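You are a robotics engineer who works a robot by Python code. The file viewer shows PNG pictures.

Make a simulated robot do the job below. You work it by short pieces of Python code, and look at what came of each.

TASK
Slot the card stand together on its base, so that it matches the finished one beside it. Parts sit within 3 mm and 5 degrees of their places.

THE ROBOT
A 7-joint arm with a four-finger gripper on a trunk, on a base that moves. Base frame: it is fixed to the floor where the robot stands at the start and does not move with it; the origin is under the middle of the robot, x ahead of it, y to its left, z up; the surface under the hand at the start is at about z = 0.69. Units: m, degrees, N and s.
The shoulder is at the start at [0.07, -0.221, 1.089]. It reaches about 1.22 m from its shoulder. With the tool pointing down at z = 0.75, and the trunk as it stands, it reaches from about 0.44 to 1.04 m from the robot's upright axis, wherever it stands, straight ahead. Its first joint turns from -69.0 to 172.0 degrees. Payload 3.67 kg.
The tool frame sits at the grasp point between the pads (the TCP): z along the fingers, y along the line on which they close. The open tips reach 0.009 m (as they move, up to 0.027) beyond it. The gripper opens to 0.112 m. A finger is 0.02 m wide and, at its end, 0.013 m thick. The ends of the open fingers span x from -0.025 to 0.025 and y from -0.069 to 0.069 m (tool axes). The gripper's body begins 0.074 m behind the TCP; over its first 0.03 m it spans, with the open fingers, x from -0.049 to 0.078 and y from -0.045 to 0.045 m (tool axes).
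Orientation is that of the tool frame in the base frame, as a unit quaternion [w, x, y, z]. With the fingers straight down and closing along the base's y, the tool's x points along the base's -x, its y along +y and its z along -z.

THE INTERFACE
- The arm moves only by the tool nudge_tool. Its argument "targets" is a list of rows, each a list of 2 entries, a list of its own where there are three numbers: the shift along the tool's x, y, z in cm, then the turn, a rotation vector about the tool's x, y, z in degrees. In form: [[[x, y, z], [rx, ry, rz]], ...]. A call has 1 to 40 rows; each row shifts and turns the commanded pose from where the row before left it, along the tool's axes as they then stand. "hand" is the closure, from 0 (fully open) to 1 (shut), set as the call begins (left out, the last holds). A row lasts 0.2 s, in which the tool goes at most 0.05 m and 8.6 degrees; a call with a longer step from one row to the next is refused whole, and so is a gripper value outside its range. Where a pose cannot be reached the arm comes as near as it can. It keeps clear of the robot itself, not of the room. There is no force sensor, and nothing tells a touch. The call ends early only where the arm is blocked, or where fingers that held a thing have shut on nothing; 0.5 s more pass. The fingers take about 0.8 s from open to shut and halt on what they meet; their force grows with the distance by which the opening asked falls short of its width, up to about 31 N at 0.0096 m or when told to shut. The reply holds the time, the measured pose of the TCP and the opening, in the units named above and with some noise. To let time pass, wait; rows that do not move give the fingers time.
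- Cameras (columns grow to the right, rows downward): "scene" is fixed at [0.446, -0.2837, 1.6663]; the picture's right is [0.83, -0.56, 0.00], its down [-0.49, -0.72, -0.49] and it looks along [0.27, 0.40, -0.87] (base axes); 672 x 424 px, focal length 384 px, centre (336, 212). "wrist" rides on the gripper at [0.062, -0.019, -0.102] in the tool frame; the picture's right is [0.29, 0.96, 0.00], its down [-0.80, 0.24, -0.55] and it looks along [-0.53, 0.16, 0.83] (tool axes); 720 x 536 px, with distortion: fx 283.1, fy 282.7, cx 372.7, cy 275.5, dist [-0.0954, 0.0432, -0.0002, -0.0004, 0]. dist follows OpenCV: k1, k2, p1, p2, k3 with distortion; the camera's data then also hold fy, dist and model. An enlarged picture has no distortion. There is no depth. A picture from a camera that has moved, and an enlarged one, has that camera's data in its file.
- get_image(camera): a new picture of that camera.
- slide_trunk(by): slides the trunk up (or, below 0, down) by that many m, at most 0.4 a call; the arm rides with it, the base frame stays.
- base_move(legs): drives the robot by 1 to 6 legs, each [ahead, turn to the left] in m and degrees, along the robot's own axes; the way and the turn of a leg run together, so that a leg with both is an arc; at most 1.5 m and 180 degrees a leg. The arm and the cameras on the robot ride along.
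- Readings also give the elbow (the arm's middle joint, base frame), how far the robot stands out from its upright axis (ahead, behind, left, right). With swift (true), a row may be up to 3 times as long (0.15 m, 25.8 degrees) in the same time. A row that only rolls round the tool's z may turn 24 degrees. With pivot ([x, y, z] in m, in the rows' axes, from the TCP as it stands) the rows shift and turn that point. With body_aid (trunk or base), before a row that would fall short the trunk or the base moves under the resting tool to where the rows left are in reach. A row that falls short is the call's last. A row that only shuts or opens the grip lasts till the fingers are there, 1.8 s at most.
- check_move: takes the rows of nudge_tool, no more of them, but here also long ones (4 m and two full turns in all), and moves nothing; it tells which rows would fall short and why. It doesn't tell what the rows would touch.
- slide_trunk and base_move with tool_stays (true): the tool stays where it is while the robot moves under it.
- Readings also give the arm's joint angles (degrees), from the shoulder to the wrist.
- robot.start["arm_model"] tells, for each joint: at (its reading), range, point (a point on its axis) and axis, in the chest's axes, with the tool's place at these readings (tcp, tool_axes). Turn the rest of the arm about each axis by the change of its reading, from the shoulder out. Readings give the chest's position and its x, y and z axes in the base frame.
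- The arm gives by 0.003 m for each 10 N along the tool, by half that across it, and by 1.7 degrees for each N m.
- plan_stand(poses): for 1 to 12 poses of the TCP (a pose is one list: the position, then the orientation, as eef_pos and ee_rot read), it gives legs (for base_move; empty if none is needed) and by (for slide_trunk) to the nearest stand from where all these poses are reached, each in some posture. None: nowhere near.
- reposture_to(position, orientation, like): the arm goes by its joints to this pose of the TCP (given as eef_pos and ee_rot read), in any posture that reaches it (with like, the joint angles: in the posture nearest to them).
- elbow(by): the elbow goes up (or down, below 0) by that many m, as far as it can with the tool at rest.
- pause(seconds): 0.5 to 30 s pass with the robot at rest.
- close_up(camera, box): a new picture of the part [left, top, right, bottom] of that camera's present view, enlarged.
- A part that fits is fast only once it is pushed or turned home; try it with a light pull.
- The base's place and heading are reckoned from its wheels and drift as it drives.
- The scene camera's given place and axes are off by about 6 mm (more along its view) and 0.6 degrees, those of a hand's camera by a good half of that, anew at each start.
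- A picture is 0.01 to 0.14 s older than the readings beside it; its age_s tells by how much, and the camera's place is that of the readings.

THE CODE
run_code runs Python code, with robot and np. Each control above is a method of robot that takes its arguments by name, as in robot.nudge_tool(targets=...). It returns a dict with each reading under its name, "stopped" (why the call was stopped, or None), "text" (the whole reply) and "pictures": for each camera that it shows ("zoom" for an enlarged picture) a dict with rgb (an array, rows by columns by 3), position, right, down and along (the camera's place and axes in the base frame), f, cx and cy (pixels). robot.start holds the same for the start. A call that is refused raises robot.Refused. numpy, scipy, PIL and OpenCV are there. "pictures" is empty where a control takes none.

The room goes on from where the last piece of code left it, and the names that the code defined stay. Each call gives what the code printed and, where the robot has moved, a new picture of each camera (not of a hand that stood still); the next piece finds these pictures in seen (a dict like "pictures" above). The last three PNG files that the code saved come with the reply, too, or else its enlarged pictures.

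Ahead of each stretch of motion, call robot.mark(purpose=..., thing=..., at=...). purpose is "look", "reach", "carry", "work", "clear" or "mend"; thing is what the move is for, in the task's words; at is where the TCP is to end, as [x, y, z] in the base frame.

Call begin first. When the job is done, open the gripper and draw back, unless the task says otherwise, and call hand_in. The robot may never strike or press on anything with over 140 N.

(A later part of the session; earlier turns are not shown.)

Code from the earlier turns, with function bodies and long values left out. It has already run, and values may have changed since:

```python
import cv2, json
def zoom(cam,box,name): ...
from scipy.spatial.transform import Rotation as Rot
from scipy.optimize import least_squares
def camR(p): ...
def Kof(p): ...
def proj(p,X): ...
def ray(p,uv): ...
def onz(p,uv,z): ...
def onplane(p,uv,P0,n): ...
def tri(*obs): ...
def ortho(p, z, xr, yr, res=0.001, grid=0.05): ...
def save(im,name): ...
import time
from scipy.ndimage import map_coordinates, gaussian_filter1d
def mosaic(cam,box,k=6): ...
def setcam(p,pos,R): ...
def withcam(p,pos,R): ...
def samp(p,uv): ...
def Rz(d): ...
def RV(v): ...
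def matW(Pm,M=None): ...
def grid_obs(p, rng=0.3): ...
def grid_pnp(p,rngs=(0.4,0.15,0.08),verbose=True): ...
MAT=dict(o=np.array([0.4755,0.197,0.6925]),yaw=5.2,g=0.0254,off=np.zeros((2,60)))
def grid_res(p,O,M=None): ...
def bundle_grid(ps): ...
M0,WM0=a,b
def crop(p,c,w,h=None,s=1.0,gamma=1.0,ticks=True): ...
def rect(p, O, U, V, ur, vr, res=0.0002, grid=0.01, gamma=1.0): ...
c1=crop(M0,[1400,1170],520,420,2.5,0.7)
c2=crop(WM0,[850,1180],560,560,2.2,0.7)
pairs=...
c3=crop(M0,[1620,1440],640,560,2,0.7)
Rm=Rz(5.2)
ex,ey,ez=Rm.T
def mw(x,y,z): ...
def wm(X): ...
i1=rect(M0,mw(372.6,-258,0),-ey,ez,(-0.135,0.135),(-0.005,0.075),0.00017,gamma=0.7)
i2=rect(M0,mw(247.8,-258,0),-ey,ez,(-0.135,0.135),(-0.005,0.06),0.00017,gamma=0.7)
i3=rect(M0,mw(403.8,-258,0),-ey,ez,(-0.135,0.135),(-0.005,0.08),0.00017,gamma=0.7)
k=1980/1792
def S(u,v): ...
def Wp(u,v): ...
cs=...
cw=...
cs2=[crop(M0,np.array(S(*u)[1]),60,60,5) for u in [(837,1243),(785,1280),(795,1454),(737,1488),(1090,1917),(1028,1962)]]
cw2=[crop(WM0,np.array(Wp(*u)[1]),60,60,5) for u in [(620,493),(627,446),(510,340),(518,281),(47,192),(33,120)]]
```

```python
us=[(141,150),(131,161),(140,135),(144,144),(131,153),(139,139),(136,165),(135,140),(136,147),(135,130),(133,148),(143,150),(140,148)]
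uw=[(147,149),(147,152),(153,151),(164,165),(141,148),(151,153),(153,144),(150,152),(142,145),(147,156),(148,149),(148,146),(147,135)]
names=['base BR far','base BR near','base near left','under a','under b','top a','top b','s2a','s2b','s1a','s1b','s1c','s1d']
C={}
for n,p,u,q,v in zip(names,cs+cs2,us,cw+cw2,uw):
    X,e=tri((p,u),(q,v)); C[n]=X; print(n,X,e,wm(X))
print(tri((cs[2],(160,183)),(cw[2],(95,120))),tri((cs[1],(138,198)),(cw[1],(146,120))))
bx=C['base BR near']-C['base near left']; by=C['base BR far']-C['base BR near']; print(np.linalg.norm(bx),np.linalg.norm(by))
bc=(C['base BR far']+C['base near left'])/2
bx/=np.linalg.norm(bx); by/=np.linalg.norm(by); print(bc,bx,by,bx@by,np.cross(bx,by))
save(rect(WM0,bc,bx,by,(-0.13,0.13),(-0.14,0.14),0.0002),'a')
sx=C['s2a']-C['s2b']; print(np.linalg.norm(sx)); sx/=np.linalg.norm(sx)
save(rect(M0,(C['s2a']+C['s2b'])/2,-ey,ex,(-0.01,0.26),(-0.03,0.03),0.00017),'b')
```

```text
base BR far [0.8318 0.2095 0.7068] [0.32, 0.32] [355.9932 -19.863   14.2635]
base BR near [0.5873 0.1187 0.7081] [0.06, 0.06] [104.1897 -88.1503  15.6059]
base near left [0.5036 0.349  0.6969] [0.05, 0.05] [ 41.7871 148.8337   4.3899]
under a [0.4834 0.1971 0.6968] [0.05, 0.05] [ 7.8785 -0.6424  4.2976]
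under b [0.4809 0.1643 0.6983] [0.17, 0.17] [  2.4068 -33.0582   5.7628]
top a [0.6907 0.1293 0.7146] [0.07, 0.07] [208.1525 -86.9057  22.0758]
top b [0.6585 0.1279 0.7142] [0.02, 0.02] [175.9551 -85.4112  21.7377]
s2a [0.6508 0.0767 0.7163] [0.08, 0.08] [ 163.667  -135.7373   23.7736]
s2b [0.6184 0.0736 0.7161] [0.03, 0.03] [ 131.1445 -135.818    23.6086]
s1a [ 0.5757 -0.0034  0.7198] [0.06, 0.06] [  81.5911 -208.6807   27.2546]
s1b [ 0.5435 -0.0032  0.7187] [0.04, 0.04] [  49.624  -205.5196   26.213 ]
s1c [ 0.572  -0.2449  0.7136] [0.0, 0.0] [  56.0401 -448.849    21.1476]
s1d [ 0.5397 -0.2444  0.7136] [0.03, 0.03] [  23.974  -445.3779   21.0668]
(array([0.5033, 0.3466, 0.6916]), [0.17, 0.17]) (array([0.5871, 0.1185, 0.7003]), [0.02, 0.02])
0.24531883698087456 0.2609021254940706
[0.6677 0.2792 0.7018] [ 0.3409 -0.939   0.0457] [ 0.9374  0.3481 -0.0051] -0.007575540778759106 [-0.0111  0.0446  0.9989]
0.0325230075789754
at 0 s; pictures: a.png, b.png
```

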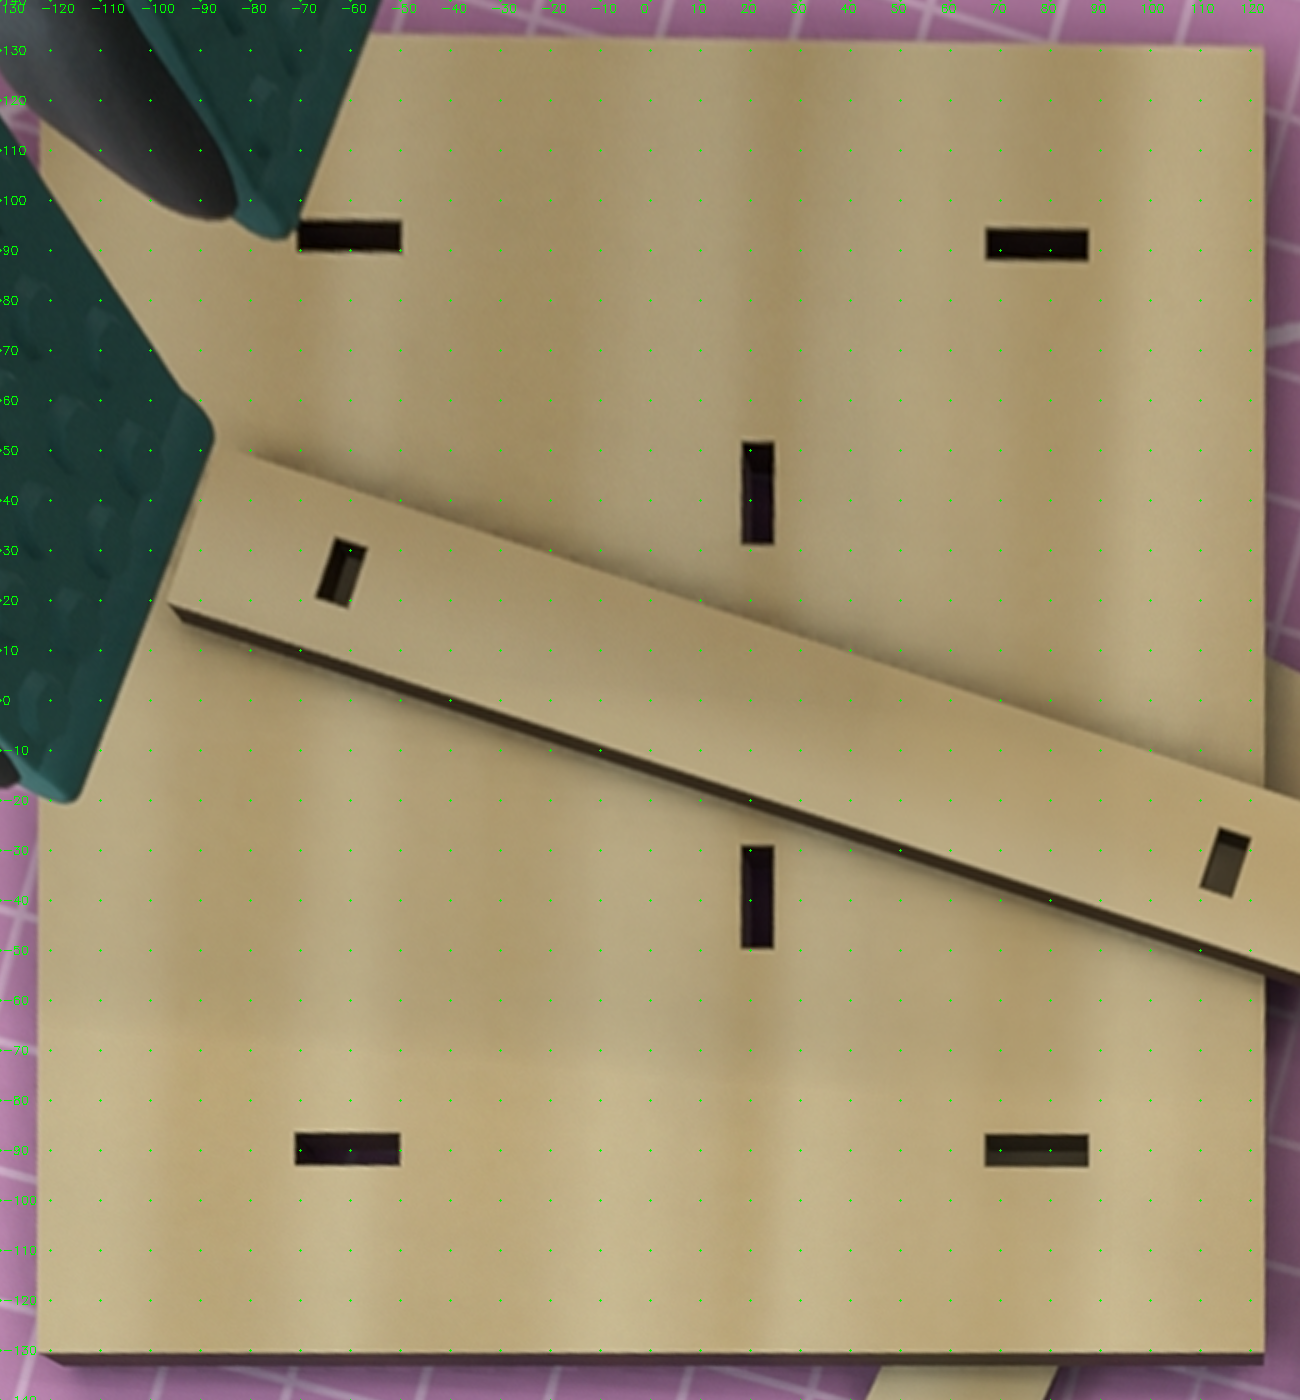

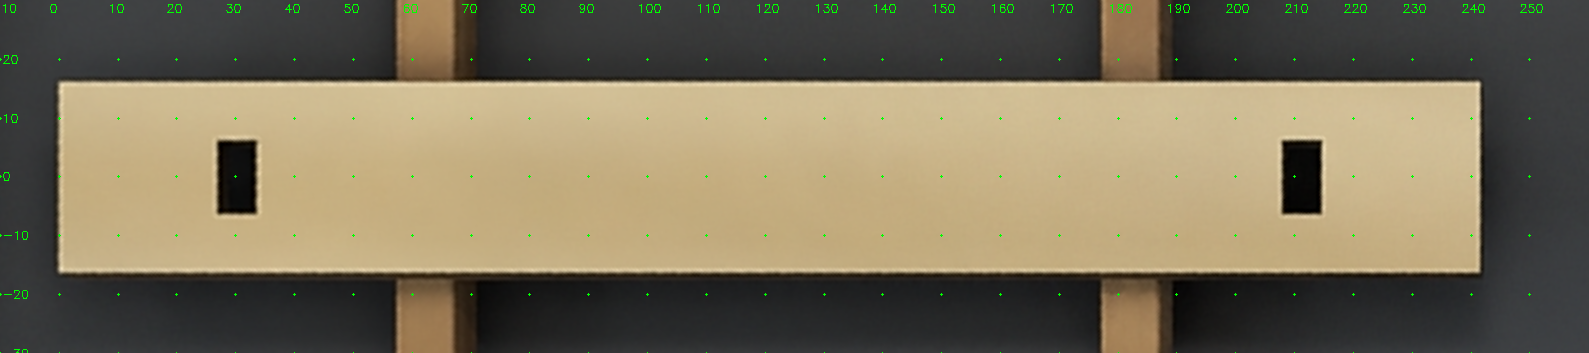

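```python
from scipy.spatial import cKDTree
D=dict(t=5.9,tb=9.0,L=241.6,hy=90.8,sw=6.3,BX=245.0,BY=261.6,bs1=-60.5,bs2=77.4,bsb=21.5,bby=40.5,bl=20.6,bw=6.5,
       shw=32.4,hl=12.5,hw=6.6,rh=45.0,rn=13.0,gh=63.0,gn=16.0,brh=51.0,brn=25.3,tab=8.7,
       sx0=-104.5,sx1=112.9,px=48.25,pz=34.15,z0=34.8,nx=-94.4,tx=-73.1,tl=12.0,th=6.0,nd=13.0,gx=100.8,gz=171.3,gd=16.0,ch=1.1)
def rc(cx,cy,w,h): return np.array([[cx-w/2,cy-h/2],[cx+w/2,cy-h/2],[cx+w/2,cy+h/2],[cx-w/2,cy+h/2]])
def notch(c,w,z,d,ch,dirn):
    # travelling along dirn at level z, slot to level z+d
    s=np.sign(d); return [(c-dirn*(w/2+ch),z),(c-dirn*w/2,z+s*ch),(c-dirn*w/2,z+d),(c+dirn*w/2,z+d),(c+dirn*w/2,z+s*ch),(c+dirn*(w/2+ch),z)]
def tabp(c,w,z,d,ch,dirn):
    s=np.sign(d); return [(c-dirn*w/2,z),(c-dirn*w/2,z+d-s*ch),(c-dirn*(w/2-ch),z+d),(c+dirn*(w/2-ch),z+d),(c+dirn*w/2,z+d-s*ch),(c+dirn*w/2,z)]
AX={'xy':np.eye(3),'yz':np.array([[0,0,1],[1,0,0],[0,1,0.]]),'xz':np.array([[1,0,0],[0,0,-1],[0,1,0.]])}
def shape(kind,D):
    d=type('o',(),D); L=d.L/2
    if kind=='base':
        lo=[rc(0,0,d.BX,d.BY)]+[rc(x,s*d.hy,d.bl,d.bw) for x in(d.bs1,d.bs2) for s in(-1,1)]+[rc(d.bsb,s*d.bby,d.bw,d.bl) for s in(-1,1)]
        return lo,AX['xy'],(-d.tb,0)
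    if kind=='shelf':
        return [rc(0,0,d.shw,d.L)]+[rc(0,s*d.hy,d.hl,d.hw) for s in(-1,1)],AX['xy'],(0,d.t)
    if kind in('rail','sign'):
        h,n=(d.rh,d.rn) if kind=='rail' else (d.gh,d.gn)
        P=[(-L,0)]+notch(-d.hy,d.sw,0,n,d.ch,1)+notch(d.hy,d.sw,0,n,d.ch,1)+[(L,0),(L,h),(-L,h)]
        return [np.array(P)],AX['yz'],(-d.t/2,d.t/2)
    if kind=='brace':
        P=[(-L,0)]+tabp(-d.bby,20,0,-d.tab,d.ch,1)+tabp(d.bby,20,0,-d.tab,d.ch,1)+[(L,0),(L,d.brh)]+notch(d.hy,d.sw,d.brh,-d.brn,d.ch,-1)+notch(-d.hy,d.sw,d.brh,-d.brn,d.ch,-1)+[(-L,d.brh)]
        return [np.array(P)],AX['yz'],(-d.t/2,d.t/2)
    if kind=='side':
        P=[(d.sx0,0)]+tabp(d.bs1,20,0,-d.tab,d.ch,1)+notch(d.bsb,d.sw,0,d.brh-d.brn,d.ch,1)+tabp(d.bs2,20,0,-d.tab,d.ch,1)+[(d.sx1,0),(d.sx1,d.gz)]+notch(d.gx,d.sw,d.gz,-d.gd,d.ch,-1)+[(d.sx0+4*d.px,d.gz)]
        for i in(3,2,1,0):
            z=d.z0+i*d.pz
            P+=[(d.sx0+(i+1)*d.px,z)]+tabp(d.tx+i*d.px,d.tl,z,d.th,d.ch,-1)+notch(d.nx+i*d.px,d.sw,z,-d.nd,d.ch,-1)+[(d.sx0+i*d.px,z)]
        return [np.array(P)],AX['xz'],(-d.t/2,d.t/2)
def edges(kind,D):
    lo,A,(n0,n1)=shape(kind,D); E=[]
    for P in lo:
        Q=np.roll(P,-1,0); o=np.ones(len(P))
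        E+=[np.stack([np.c_[P,n0*o],np.c_[Q,n0*o]],1),np.stack([np.c_[P,n1*o],np.c_[Q,n1*o]],1),np.stack([np.c_[P,n0*o],np.c_[P,n1*o]],1)]
    return np.concatenate(E)@A.T*1e-3
def TT(R=np.eye(3),t=(0,0,0)):
    T=np.eye(4); T[:3,:3]=R; T[:3,3]=t; return T
def Tmm(x,y,z): return TT(t=np.array([x,y,z])*1e-3)
def ap(T,X): return np.asarray(X)@T[:3,:3].T+T[:3,3]
inv=np.linalg.inv
def dT(x): return TT(RV(np.array(x[3:6])*1e-2),np.array(x[:3])*1e-3)
def show(T): return 'mm %s deg %s'%(np.round(T[:3,3]*1000,2),np.round(Rot.from_matrix(T[:3,:3]).as_euler('xyz',degrees=True),2))
_mk={}
def maskof(kind):
    key=(kind,tuple(D.values()))
    if key not in _mk:
        lo,A,n=shape(kind,D); mn=lo[0].min(0)-1; mx=lo[0].max(0)+1
        m=np.zeros(((mx-mn)[::-1]*10).astype(int)+1,np.uint8)
        cv2.fillPoly(m,[np.round((lo[0]-mn)*10).astype(np.int32)],1)
        for P in lo[1:]: cv2.fillPoly(m,[np.round((P-mn)*10).astype(np.int32)],0)
        _mk[key]=(cv2.erode(m,np.ones((3,3),np.uint8)),mn,mx,A,n)
    return _mk[key]
def visible(cam,X,objs):
    vis=np.ones(len(X),bool)
    for kind,T in objs:
        m,mn,mx,A,n=maskof(kind); Ti=inv(T)
        P=ap(Ti,X)@A*1000; c=ap(Ti,cam)@A*1000; V=c-P; V[abs(V)<1e-9]=1e-9
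        lo=np.r_[mn,n[0]+0.03]; hi=np.r_[mx,n[1]-0.03]
        ta=(lo-P)/V; tb=(hi-P)/V
        t0=np.maximum(np.minimum(ta,tb).max(1),0); t1=np.minimum(np.maximum(ta,tb).min(1),1)
        idx=np.where((t1>t0)&vis)[0]
        if not len(idx): continue
        ts=t0[idx,None]+(t1-t0)[idx,None]*np.linspace(0,1,40)
        Q=P[idx,None,:2]+ts[...,None]*V[idx,None,:2]
        I=np.clip(np.round((Q-mn)*10).astype(int),0,[m.shape[1]-1,m.shape[0]-1])
        vis[idx[m[I[...,1],I[...,0]].any(1)]]=False
    return vis
def esamples(p,kind,T,objs,step=5,margin=2.5):
    E=edges(kind,D); Ew=ap(T,E); H,W=p['rgb'].shape[:2]
    ids=[];fr=[]
    ff=np.linspace(0,1,41)
    Xs=Ew[:,0,None]+ff[None,:,None]*(Ew[:,1]-Ew[:,0])[:,None]
    dep=(Xs-p['position'])@p['along']; uv=proj(p,Xs.reshape(-1,3)).reshape(len(E),41,2)
    seg=np.linalg.norm(np.diff(uv,axis=1),axis=2); seg[(dep[:,1:]<0.02)|(dep[:,:-1]<0.02)]=1e-6; seg=np.minimum(seg,300)
    cum=np.c_[np.zeros(len(E)),np.cumsum(seg,1)]
    for i in range(len(E)):
        l=cum[i,-1]
        if l<2*margin+0.5: continue
        st=step if l>60 else min(step,2.5)
        n=max(1,int((l-2*margin)/st)); s=margin+(np.arange(n)+0.5)*(l-2*margin)/n
        ids+=[i]*n; fr+=list(np.interp(s,cum[i],ff))
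    ids=np.array(ids,int); fr=np.array(fr)
    if not len(ids): return ids,fr,np.zeros((0,2)),np.zeros((0,2))
    dd=Ew[ids,1]-Ew[ids,0]; X=Ew[ids,0]+fr[:,None]*dd; uv=proj(p,X)
    ok=(uv[:,0]>8)&(uv[:,0]<W-8)&(uv[:,1]>8)&(uv[:,1]<H-8)&((X-p['position'])@p['along']>0.02)
    ok[ok]=visible(p['position'],X[ok],objs)
    if p.get('mask') is not None: ok[ok]=p['mask'][uv[ok,1].astype(int),uv[ok,0].astype(int)]>0
    tg=proj(p,X+dd/np.linalg.norm(dd,axis=1,keepdims=True)*1e-4)-uv; tg/=np.linalg.norm(tg,axis=1,keepdims=True)
    return ids[ok],fr[ok],uv[ok],np.c_[-tg[:,1],tg[:,0]][ok]
def ematch(p,name,W,rng,thr=5,sep=3.5,cache=None):
    objs=list(W.values()); kind,T=W[name]
    ids,fr,uv,nr=esamples(p,kind,T,objs)
    if not len(ids): return None
    if cache is None or 'all' not in cache:
        al=[esamples(p,k,t,objs,step=2,margin=0.5) for k,t in objs]
        U=np.concatenate([x[2] for x in al]); N=np.concatenate([x[3] for x in al]); tr=cKDTree(U)
        if cache is not None: cache['all']=(U,N,tr)
    else: U,N,tr=cache['all']
    lo=np.full(len(ids),-rng,float); hi=np.full(len(ids),rng,float); ok=np.ones(len(ids),bool)
    for i,nb in enumerate(tr.query_ball_point(uv,max(2*rng,sep)+1)):
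        d=U[nb]-uv[i]; dn=d@nr[i]; dt_=d@np.array([nr[i,1],-nr[i,0]])
        m=(abs(dt_)<1.3)&(abs(dn)>0.25)
        if m.any():
            x=dn[m]
            if abs(x).min()<sep: ok[i]=False
            if (x>0).any(): hi[i]=min(hi[i],x[x>0].min()/2)
            if (x<0).any(): lo[i]=max(lo[i],x[x<0].max()/2)
    s=np.arange(-rng-3,rng+3.01,0.25); tg=np.c_[nr[:,1],-nr[:,0]]
    Cc=sum(samp(p,uv[:,None]+s[None,:,None]*nr[:,None]+k*tg[:,None]) for k in(-1,0,1))/3
    G=np.linalg.norm(gaussian_filter1d(Cc,3,axis=1,order=1),axis=2)*4/np.sqrt(3)
    pk=(G>=np.roll(G,1,1))&(G>np.roll(G,-1,1))&(s[None]>=lo[:,None])&(s[None]<=hi[:,None])
    Sx=np.where(pk,G*np.exp(-0.5*(s/rng)**2),0); k=np.clip(Sx.argmax(1),1,len(s)-2); n=np.arange(len(k))
    ok&=(Sx[n,k]>0)&(G[n,k]>thr)&(Cc.sum(2).min(1)>0)
    a_,b_,c_=G[n,k-1],G[n,k],G[n,k+1]; off=s[k]+0.25*0.5*(a_-c_)/np.minimum(a_-2*b_+c_,-1e-9)
    return dict(p=p,name=name,ids=ids[ok],fr=fr[ok],uv=(uv+off[:,None]*nr)[ok],nr=nr[ok],tot=len(ids))
def eres(m,E,T,p=None):
    X=ap(T,E[m['ids'],0]+m['fr'][:,None]*(E[m['ids'],1]-E[m['ids'],0]))
    return ((proj(p or m['p'],X)-m['uv'])*m['nr']).sum(1)
def fit(W,groups,pics,rngs=(8,4,2),dims=(),prior=(20,20,20,20,20,20),verbose=True,thr=5):
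    # groups: names or lists of names that move together; prior in mm and 0.01 rad in the first part's axes
    groups=[[g] if isinstance(g,str) else list(g) for g in groups]; ng=len(groups)
    T0={n:W[n][1].copy() for g in groups for n in g}; x=np.zeros(6*ng+len(dims)); D0=dict(D)
    pr=np.r_[np.tile(prior,ng),np.ones(len(dims))]
    def un(x):
        Ts={}
        for i,g in enumerate(groups):
            A=T0[g[0]]@dT(x[6*i:6*i+6])@inv(T0[g[0]])
            for n in g: Ts[n]=A@T0[n]
        return Ts,dict(D0,**{k:D0[k]+v for k,v in zip(dims,x[6*ng:])})
    for rng in rngs:
        ms=[]
        for p in pics:
            ca={}
            ms+=[ematch(p,n,W,rng,thr=thr,cache=ca) for g in groups for n in g]
        ms=[m for m in ms if m is not None and len(m['ids'])]
        E0={k:edges(k,D0) for k in {W[n][0] for n in T0}}
        def f(x):
            Ts,Dd=un(x); E={k:edges(k,Dd) for k in E0} if dims else E0
            return np.concatenate([eres(m,E[W[m['name']][0]],Ts[m['name']]) for m in ms])
        for sc in (rng/2,rng/4,max(rng/8,0.3)):
            w=1/np.sqrt(1+(f(x)/sc)**2)
            s=least_squares(lambda x:np.r_[f(x)*w,x/pr],x,max_nfev=4); x=s.x
        Ts,Dd=un(x); D.update(Dd)
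        for n in Ts: W[n]=(W[n][0],Ts[n])
    sd=np.sqrt(np.diag(inv(s.jac.T@s.jac)))
    if verbose:
        for i,g in enumerate(groups):
            print(g[0],show(W[g[0]][1]),'| d',x[6*i:6*i+6].round(2),'sd',sd[6*i:6*i+6].round(2))
            if verbose>1 or len(groups)<3: print('   ',[(m['name'],m['p']['cam'][0],len(m['ids']),m['tot'],round(float(np.median(abs(eres(m,edges(W[m['name']][0],D),W[m['name']][1])))),2)) for m in ms if m['name'] in g])
        if dims: print({k:(round(float(D[k]),2),round(float(v),2)) for k,v in zip(dims,sd[6*ng:])})
    return ms
def overlay(p,W,names=None,col=(0,255,0),step=3):
    im=p['rgb'].copy(); q=dict(p); q['mask']=None
    for n in (names or W):
        for u in esamples(q,*W[n],list(W.values()),step=step,margin=0.3)[2]:
            cv2.circle(im,(int(round(u[0]*16)),int(round(u[1]*16))),6,col,-1,cv2.LINE_8,4)
    return im
W={}
for n,kd,x,z in [('yellow','rail',247.8,3),('purple','rail',279,3),('red','rail',310.2,3),('teal','rail',341.4,3),('brace','brace',372.6,11.7),('sign','sign',403.8,3)]:
    W[n]=(kd,TT(Rm,mw(x+2.95,-256.6,z)))
for n,x in [('side1',435.0),('side2',466.2)]:
    W[n]=('side',TT(Rm@Rz(-90),mw(x+2.95,-258+2.7,11.7)))
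def frame_xy(x,y):
    x=np.array(x,float); x/=np.linalg.norm(x); z=np.cross(x,y); z/=np.linalg.norm(z); return np.c_[x,np.cross(z,x),z]
Rb=frame_xy([0.345,-0.938,0.024],[0.938,0.345,-0.007])
W['base']=('base',TT(Rb,C['base BR near']+Rb@np.array([-0.1225,0.1308,0])))
def shelf_from(a,b,ydir,sgn):
    y=np.array(ydir,float); y/=np.linalg.norm(y); x=a-b; x[2]=0; x-=y*(x@y); R=frame_xy(x,y)
    return ('shelf',TT(R,(a+b)/2+R@np.array([0,-sgn*0.1208,-0.0059])))
W['shB']=shelf_from(C['s2a'],C['s2b'],ey,1)
W['shA']=shelf_from(C['s1a'],C['s1b'],C['s1a']+C['s1b']-C['s1c']-C['s1d'],1)
W['shT']=shelf_from(C['top a'],C['top b'],[-0.048,1,0.024],-1)
W['shU']=shelf_from(C['under a'],C['under b'],[-1,0.078,0],1)
save(cv2.resize(overlay(M0,W)[700:,300:],None,fx=1,fy=1),'a')
```

```text
at 0 s; pictures: a.png
```

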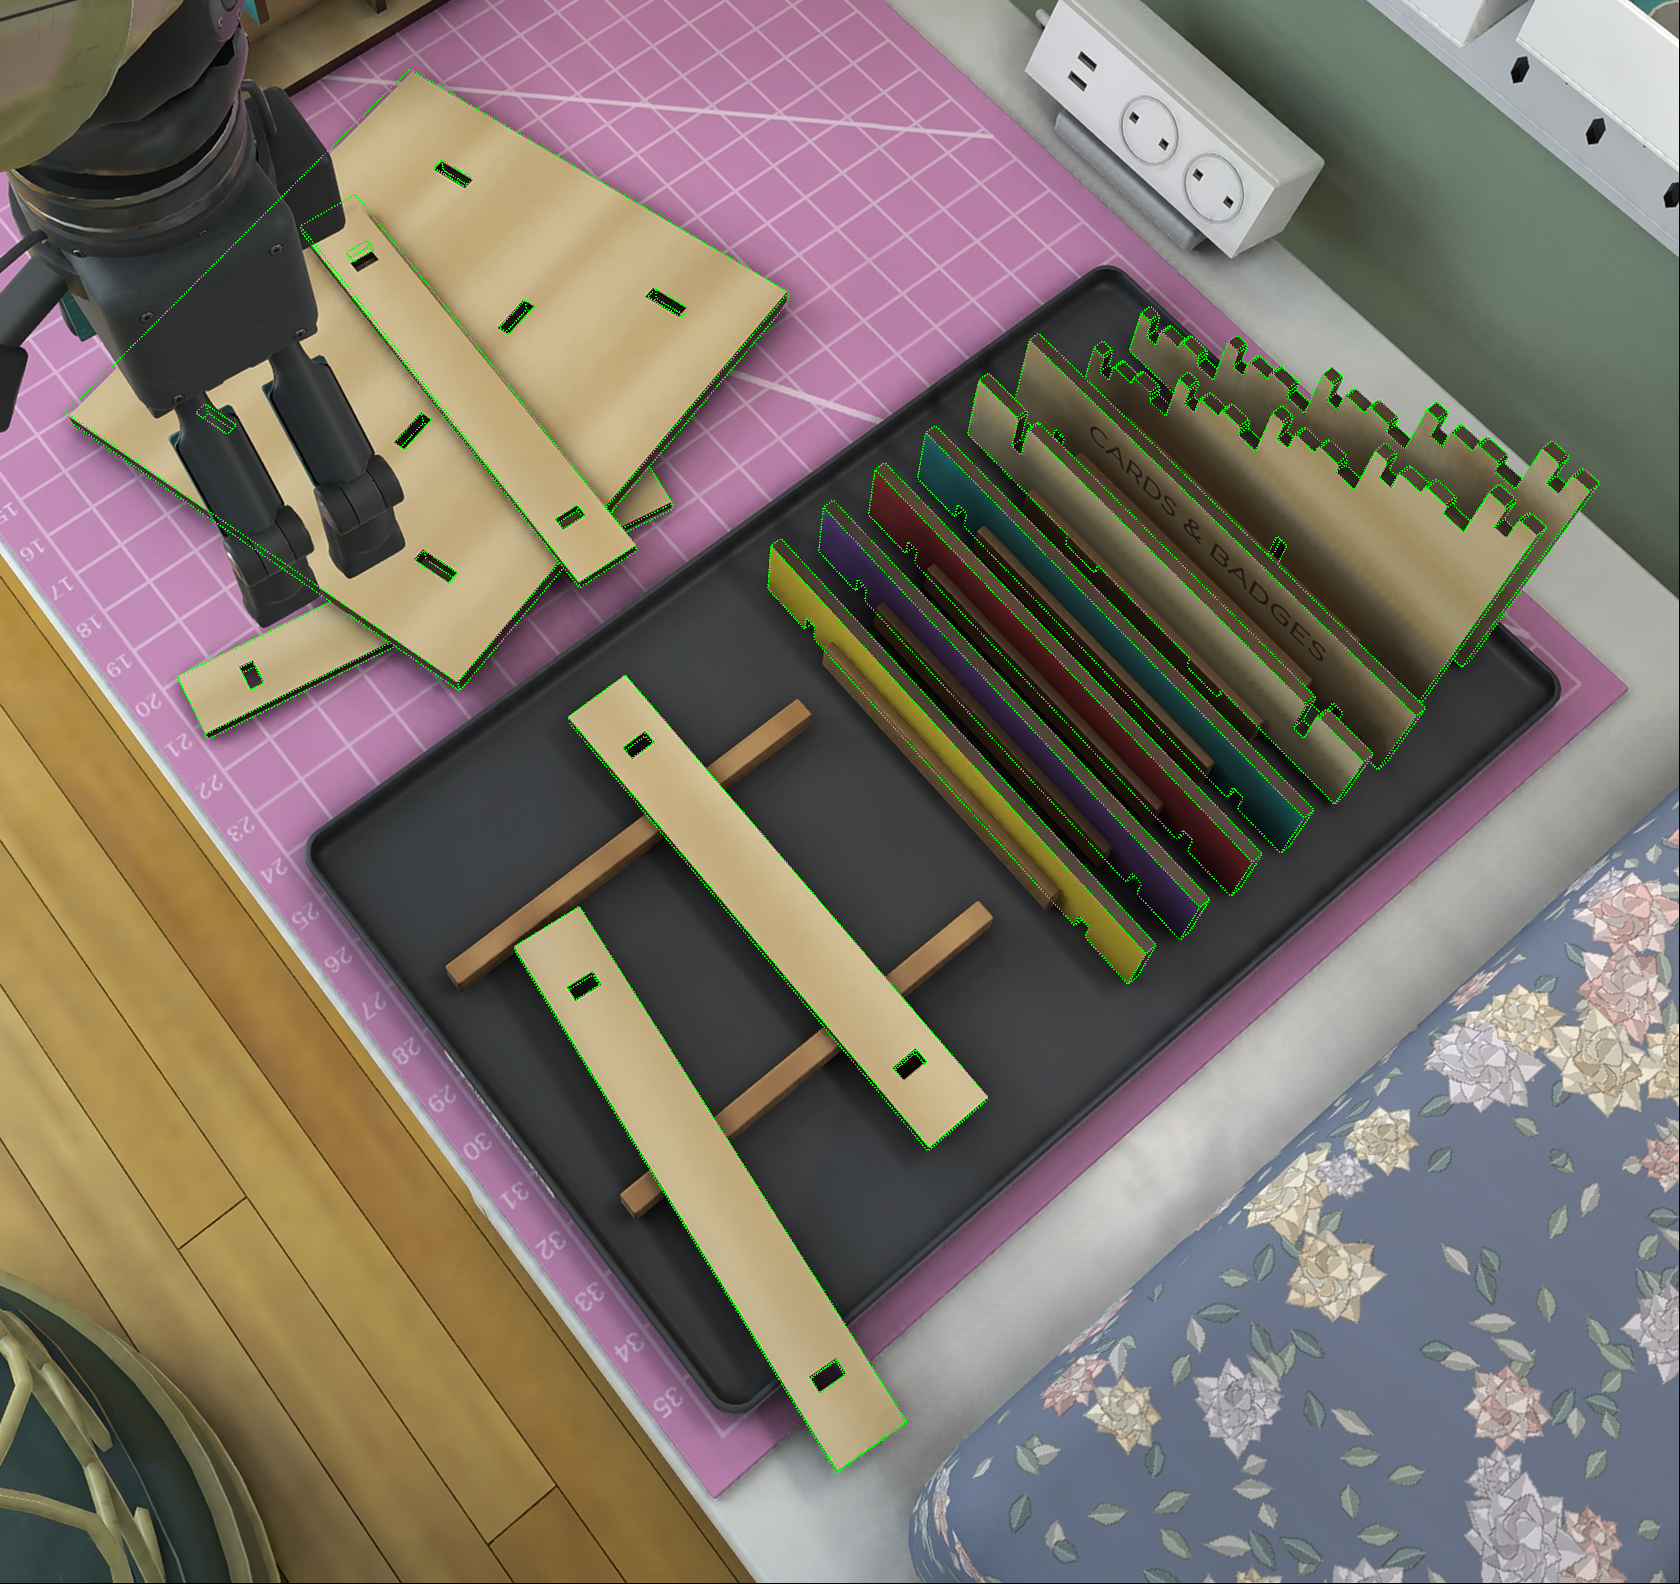

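```python
_shape=shape
def shape(kind,D):
    if isinstance(kind,tuple): return [rc(0,0,kind[0],kind[1])],AX['xy'],(0,kind[2])
    return _shape(kind,D)
for i in range(8):
    for s_ in(-1,1): W['rack%d%d'%(i,s_)]=((5,151,18.5),TT(Rm,mw(250.75+31.2*i+s_*5.8,-256.6,3)))
def polymask(p,polys,scale=1):
    m=np.ones(p['rgb'].shape[:2],np.uint8)
    for P in polys: cv2.fillPoly(m,[np.round(np.array(P)*scale).astype(np.int32)],0)
    p['mask']=m
polymask(WM0,[[(0,385),(130,400),(290,325),(398,345),(392,625),(305,730),(305,770),(430,790),(470,880),(1020,960),(1000,920),(920,740),(970,665),(1010,672),(990,630),(1055,538),(1100,548),(1250,700),(1340,720),(1390,790),(1310,850),(1300,980),(1340,1070),(0,1070)]],1/0.6)
polymask(M0,[[(0,400),(330,400),(440,470),(505,560),(500,700),(545,720),(588,790),(586,842),(560,860),(565,950),(640,1070),(640,1130),(510,1205),(420,1040),(370,980),(270,1030),(165,995),(190,920),(0,890)]],k)
t0=time.time()
fit(W,['shT'],[M0,WM0],rngs=(15,8))
names=['yellow','purple','red','teal','brace','sign','side1','side2','base','shA','shB','shT','shU']
fit(W,names,[M0,WM0],rngs=(6,3),verbose=False)
fit(W,names,[M0,WM0],rngs=(3,2),dims=['t','tb','L','hy','sw','BX','BY','bs1','bs2','bsb','bby','bl','bw','shw','hl','hw','rh','rn','gh','brh','brn','sx0','sx1','px','pz','z0','nx','tx','tl','th','nd','gx','gz','gd'])
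print(time.time()-t0)
for n in names: print(n,wm(W[n][1][:3,3]))
```

```text
shT mm [668.16 250.14 709.4 ] deg [1.46 1.83 3.24] | d [-0.58  0.75 -2.02  0.15  3.22  0.79] sd [0.09 0.12 0.23 0.21 0.51 0.08]
    [('shT', 's', 300, 333, 0.23), ('shT', 'w', 288, 408, 1.25)]
yellow mm [748.72 -35.68 695.78] deg [ 0.15 -0.16  5.26] | d [ 0.   -0.06  0.18  0.01 -0.07  0.02] sd [0.19 0.14 0.46 0.3  0.39 0.11]
purple mm [779.99 -32.65 695.26] deg [ 0.35 -0.28  5.32] | d [ 0.02 -0.01  0.06  0.14 -0.03  0.05] sd [0.21 0.16 0.45 0.29 0.45 0.13]
red mm [810.93 -30.01 695.58] deg [ 0.15 -0.4   5.26] | d [ 0.08  0.01  0.05  0.12 -0.01  0.07] sd [0.21 0.13 0.44 0.27 0.44 0.13]
teal mm [842.03 -27.15 695.53] deg [ 0.15 -0.39  5.26] | d [-0.02  0.04  0.18 -0.12 -0.06 -0.06] sd [0.21 0.17 0.42 0.27 0.46 0.15]
brace mm [872.61 -24.54 704.89] deg [-0.    0.03  5.19] | d [-0.08  0.1   0.35  0.06  0.36  0.05] sd [0.28 0.1  0.59 0.15 0.55 0.09]
sign mm [903.92 -21.62 696.  ] deg [ 0.02 -0.19  5.21] | d [ 0.    0.05  0.12 -0.01  0.06 -0.01] sd [0.43 0.2  0.77 0.21 0.69 0.14]
side1 mm [934.53 -17.34 704.69] deg [ -0.15   0.07 -84.8 ] | d [-0.32  0.19  0.27  0.09  0.12  0.19] sd [0.28 0.42 0.5  0.46 0.33 0.33]
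side2 mm [965.7  -14.47 704.59] deg [ -0.09   0.11 -84.76] | d [-0.36 -0.01  0.25 -0.14  0.15  0.03] sd [0.3  0.32 0.5  0.35 0.33 0.25]
base mm [667.02 278.58 705.27] deg [ -0.54  -1.22 -69.61] | d [ 0.14 -0.19  0.39 -0.01  0.25  0.04] sd [0.15 0.07 0.15 0.08 0.09 0.03]
shA mm [ 557.72 -123.83  710.51] deg [ 1.36 -0.37 -0.9 ] | d [-0.    0.08  0.01 -0.19 -0.66 -0.04] sd [0.04 0.05 0.12 0.09 0.49 0.03]
shB mm [645.54 -45.15 710.38] deg [ 0.08 -0.77  5.22] | d [ 0.07  0.25 -0.24 -0.03 -0.66 -0.01] sd [0.12 0.09 0.37 0.37 0.57 0.11]
shT mm [669.08 249.17 706.27] deg [-0.99 -0.09  2.6 ] | d [ 0.33 -0.49 -0.81 -1.12 -0.53 -0.52] sd [0.17 0.18 0.36 0.43 0.5  0.2 ]
shU mm [602.36 171.57 692.48] deg [-0.04 -0.48 85.71] | d [-0.02  0.14 -0.03 -0.32 -0.54 -0.12] sd [0.12 0.07 0.26 0.23 0.78 0.12]
{'t': (6.08, 0.03), 'tb': (8.68, 0.1), 'L': (241.43, 0.09), 'hy': (90.47, 0.03), 'sw': (6.43, 0.09), 'BX': (244.7, 0.3), 'BY': (261.6, 0.1), 'bs1': (-60.37, 0.58), 'bs2': (76.97, 0.2), 'bsb': (21.63, 0.14), 'bby': (40.2, 0.12), 'bl': (20.47, 0.18), 'bw': (6.45, 0.06), 'shw': (32.32, 0.03), 'hl': (12.52, 0.09), 'hw': (6.72, 0.07), 'rh': (44.96, 0.39), 'rn': (13.02, 0.32), 'gh': (62.92, 0.77), 'brh': (50.58, 0.58), 'brn': (25.08, 0.34), 'sx0': (-104.12, 0.26), 'sx1': (112.9, 1.0), 'px': (48.18, 0.13), 'pz': (34.11, 0.17), 'z0': (34.44, 0.34), 'nx': (-94.06, 0.25), 'tx': (-72.92, 0.28), 'tl': (12.29, 0.33), 'th': (6.07, 0.1), 'nd': (12.97, 0.14), 'gx': (100.72, 0.49), 'gz': (170.92, 0.82), 'gd': (16.02, 0.25)}
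14.372247219085693
yellow [ 251.0075 -256.4847    3.282 ]
purple [ 282.424  -256.3026    2.7585]
red [ 313.475  -256.4747    3.0796]
teal [ 344.7039 -256.444     3.0287]
brace [ 375.3971 -256.6192   12.3948]
sign [ 406.845  -256.553     3.4983]
side1 [ 437.719  -255.0648   12.1881]
side2 [ 469.0191 -255.0289   12.0932]
base [198.1262  63.8818  12.7722]
shA [  52.8065 -326.964    18.0116]
shB [ 147.3923 -256.5675   17.883 ]
shT [197.5098  34.4069  13.7688]
shU [124.0372 -36.8221  -0.0184]
at 0 s; pictures: none, as the robot has not moved
```

```python
D.update(t=6.0,tb=9.0,tab=9.0,rh=45.,rn=13.,gh=63.,th=6.,nd=13.,gd=16.,tl=12.,sx1=112.6)
def place(n):
    d=type('o',(),D)
    if n=='brace': return Tmm(d.bsb,0,0)
    if n=='sideL': return Tmm(0,d.hy,0)
    if n=='sideR': return Tmm(0,-d.hy,0)
    if n=='sign': return Tmm(d.gx,0,d.gz-d.gd-d.gn)
    i=int(n[-1])
    if n.startswith('rail'): return Tmm(d.nx+i*d.px,0,d.z0+i*d.pz-d.nd-d.rn)
    if n.startswith('shelf'): return Tmm(d.tx+i*d.px,0,d.z0+i*d.pz)
def kindof(n): return next(k for k in('brace','side','sign','rail','shelf') if n.startswith(k))
# shelf on the base: lay it in the base's plane
Tb=W['base'][1]; rel=inv(Tb)@W['shT'][1]; yw=np.degrees(np.arctan2(rel[1,0],rel[0,0]))
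W['shT']=('shelf',Tb@TT(Rz(yw),[rel[0,3],rel[1,3],0]))
fit(W,['shT'],[M0,WM0],rngs=(8,4),prior=(20,20,.01,.01,.01,20)); fit(W,['shT'],[M0,WM0],rngs=(3,2)); print(show(inv(Tb)@W['shT'][1]))
cA=onz(M0,np.array([763,572])*k+3,0.7015)[0]; cB=onz(WM0,np.array([1445,636])/0.6,0.7015)[0]; cC=onz(WM0,np.array([1138,580])/0.6,0.7015)[0]
print(cA,cB,cC)
yw=np.degrees(np.arctan2(*(cA-cC)[[1,0]])); Tm=TT(Rz(yw),(cA+cB)/2); print(yw)
PL=['brace','sideL','sideR','sign']+['rail%d'%i for i in range(4)]+['shelf%d'%i for i in range(4)]
WMo={'base':('base',Tm)}; WMo.update({n:(kindof(n),Tm@place(n)) for n in PL})
fit(WMo,[list(WMo)],[M0,WM0],rngs=(10,5,3),verbose=False); print(show(WMo['base'][1]))
save(overlay(crop(M0,[570,440],640,760,1.8),WMo),'a'); save(overlay(crop(WM0,[2180,1350],640,860,1.5),WMo),'b')
```

```text
shT mm [669.25 249.07 705.96] deg [-1.33  0.14  2.46] | d [ 0.16 -0.1   0.    0.   -0.   -0.23] sd [0.03 0.06 0.01 0.01 0.01 0.04]
    [('shT', 's', 153, 338, 0.09), ('shT', 'w', 365, 421, 0.18)]
shT mm [669.22 249.02 706.04] deg [-1.31 -0.04  2.47] | d [-0.03 -0.05  0.08  0.02 -0.33  0.01] sd [0.11 0.13 0.23 0.12 0.4  0.06]
    [('shT', 's', 153, 338, 0.07), ('shT', 'w', 365, 421, 0.11)]
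mm [28.48 -8.24  0.08] deg [ 0.01 -0.19 72.09]
[0.8569 0.4762 0.7015] [0.5923 0.7162 0.7015] [0.6166 0.4559 0.7015]
4.841895781880441
mm [722.93 598.42 700.8 ] deg [0.07 0.01 5.2 ]
at 0 s; pictures: a.png, b.png
```

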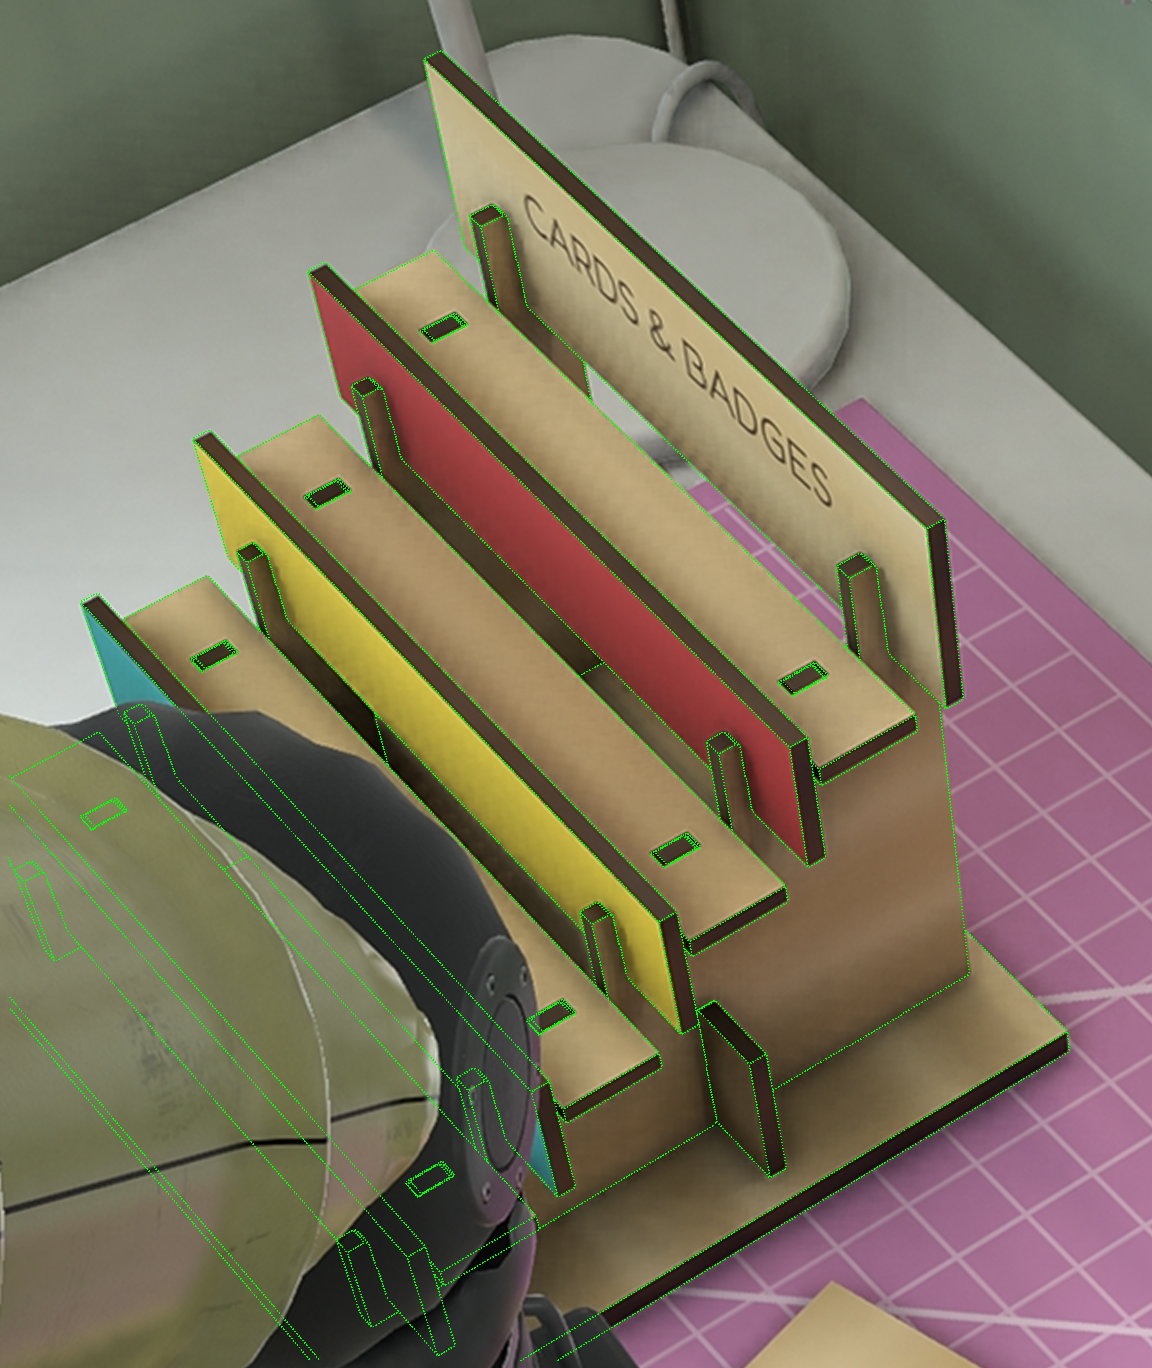

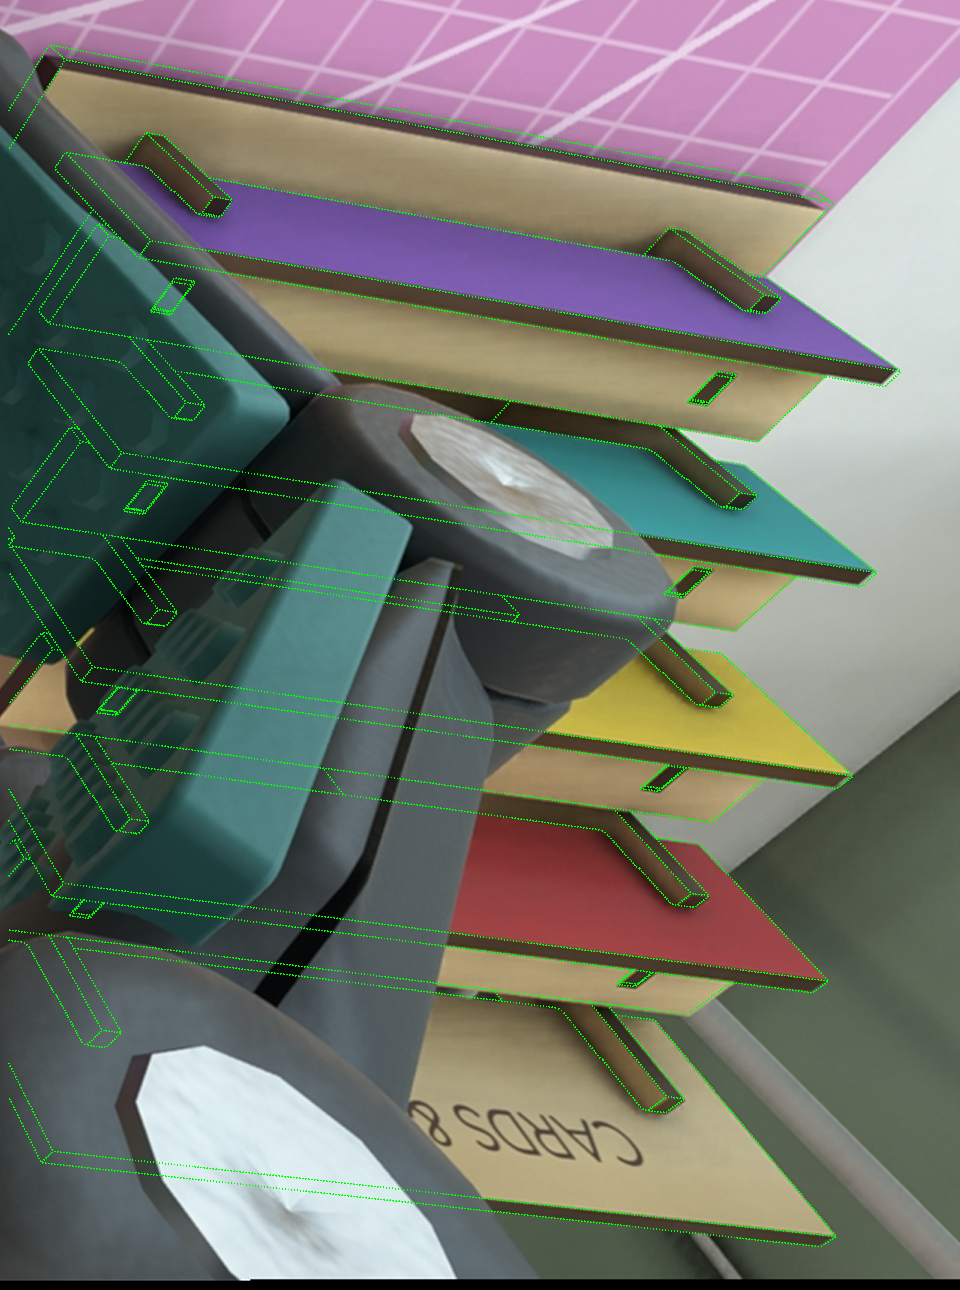

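```python
D['BX']=240.7
for kk in ('bs1','bs2','bsb','sx0','sx1','nx','tx','gx'): D[kk]-=2.0
D['bs1']=-60.0
for n in('base','side1','side2'): W[n]=(W[n][0],W[n][1]@Tmm(2,0,0))
fit(W,['base'],[M0,WM0],rngs=(6,3,2),dims=['BX','BY','bs1','bs2','bsb','bby','hy','bl','bw'])
Tm=WMo['base'][1]@Tmm(2,0,0)
WMo={'base':('base',Tm)}; WMo.update({n:(kindof(n),Tm@place(n)) for n in PL})
fit(WMo,[list(WMo)],[M0,WM0],rngs=(4,2),verbose=False); print(show(WMo['base'][1]))
fit(W,['side1','side2'],[M0,WM0],rngs=(3,2),dims=['sx0','sx1','px','pz','z0','nx','tx','gx','gz'])
save(overlay(crop(WM0,[1480,900],800,700,1.6),W),'a')
save(crop(M0,[520,1090],520,560,2.2,0.55)['rgb'],'b')
print(D)
```

```text
base mm [667.54 277.08 705.38] deg [ -0.52  -1.22 -69.62] | d [-0.41 -0.03  0.07  0.04 -0.   -0.01] sd [0.08 0.07 0.15 0.1  0.09 0.03]
    [('base', 's', 527, 632, 0.07), ('base', 'w', 779, 851, 0.09)]
{'BX': (241.52, 0.15), 'BY': (261.48, 0.12), 'bs1': (-60.35, 0.13), 'bs2': (75.38, 0.15), 'bsb': (20.05, 0.06), 'bby': (40.19, 0.12), 'hy': (90.44, 0.06), 'bl': (20.48, 0.15), 'bw': (6.46, 0.06)}
mm [724.77 598.42 700.87] deg [0.05 0.07 5.2 ]
side1 mm [934.59 -18.95 704.82] deg [ -0.19   0.09 -84.81] | d [-0.39 -0.09  0.13 -0.06  0.03 -0.  ] sd [0.22 0.37 0.46 0.39 0.31 0.3 ]
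    [('side1', 's', 299, 596, 0.06), ('side1', 'w', 55, 166, 0.17)]
side2 mm [965.77 -16.08 704.69] deg [ -0.14   0.12 -84.75] | d [-0.39 -0.08  0.1  -0.08  0.02  0.01] sd [0.26 0.3  0.47 0.3  0.31 0.24]
    [('side2', 's', 358, 604, 0.08), ('side2', 'w', 73, 197, 0.19)]
{'sx0': (-105.72, 0.21), 'sx1': (110.6, 1.0), 'px': (48.16, 0.13), 'pz': (34.09, 0.14), 'z0': (34.38, 0.32), 'nx': (-95.65, 0.2), 'tx': (-74.68, 0.25), 'gx': (99.06, 0.47), 'gz': (170.75, 0.67)}
{'t': 6.0, 'tb': 9.0, 'L': np.float64(241.42845883683), 'hy': np.float64(90.43853220806534), 'sw': np.float64(6.425746946536129), 'BX': np.float64(241.52173176539017), 'BY': np.float64(261.47585985001234), 'bs1': np.float64(-60.350484970962384), 'bs2': np.float64(75.38125230307222), 'bsb': np.float64(20.050939525806236), 'bby': np.float64(40.18985726711991), 'bl': np.float64(20.483395069760302), 'bw': np.float64(6.46060022518949), 'shw': np.float64(32.32184092179467), 'hl': np.float64(12.5200289152781), 'hw': np.float64(6.722740576429415), 'rh': 45.0, 'rn': 13.0, 'gh': 63.0, 'gn': 16.0, 'brh': np.float64(50.58264791502759), 'brn': np.float64(25.07701397532527), 'tab': 9.0, 'sx0': np.float64(-105.71595184985952), 'sx1': np.float64(110.60003001160959), 'px': np.float64(48.16413875370702), 'pz': np.float64(34.0862546084079), 'z0': np.float64(34.384218219368684), 'nx': np.float64(-95.65335446881326), 'tx': np.float64(-74.67821301320535), 'tl': 12.0, 'th': 6.0, 'nd': 13.0, 'gx': np.float64(99.06490880679199), 'gz': np.float64(170.74647413899584), 'gd': 16.0, 'ch': 1.1}
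at 0 s; pictures: a.png, b.png
```

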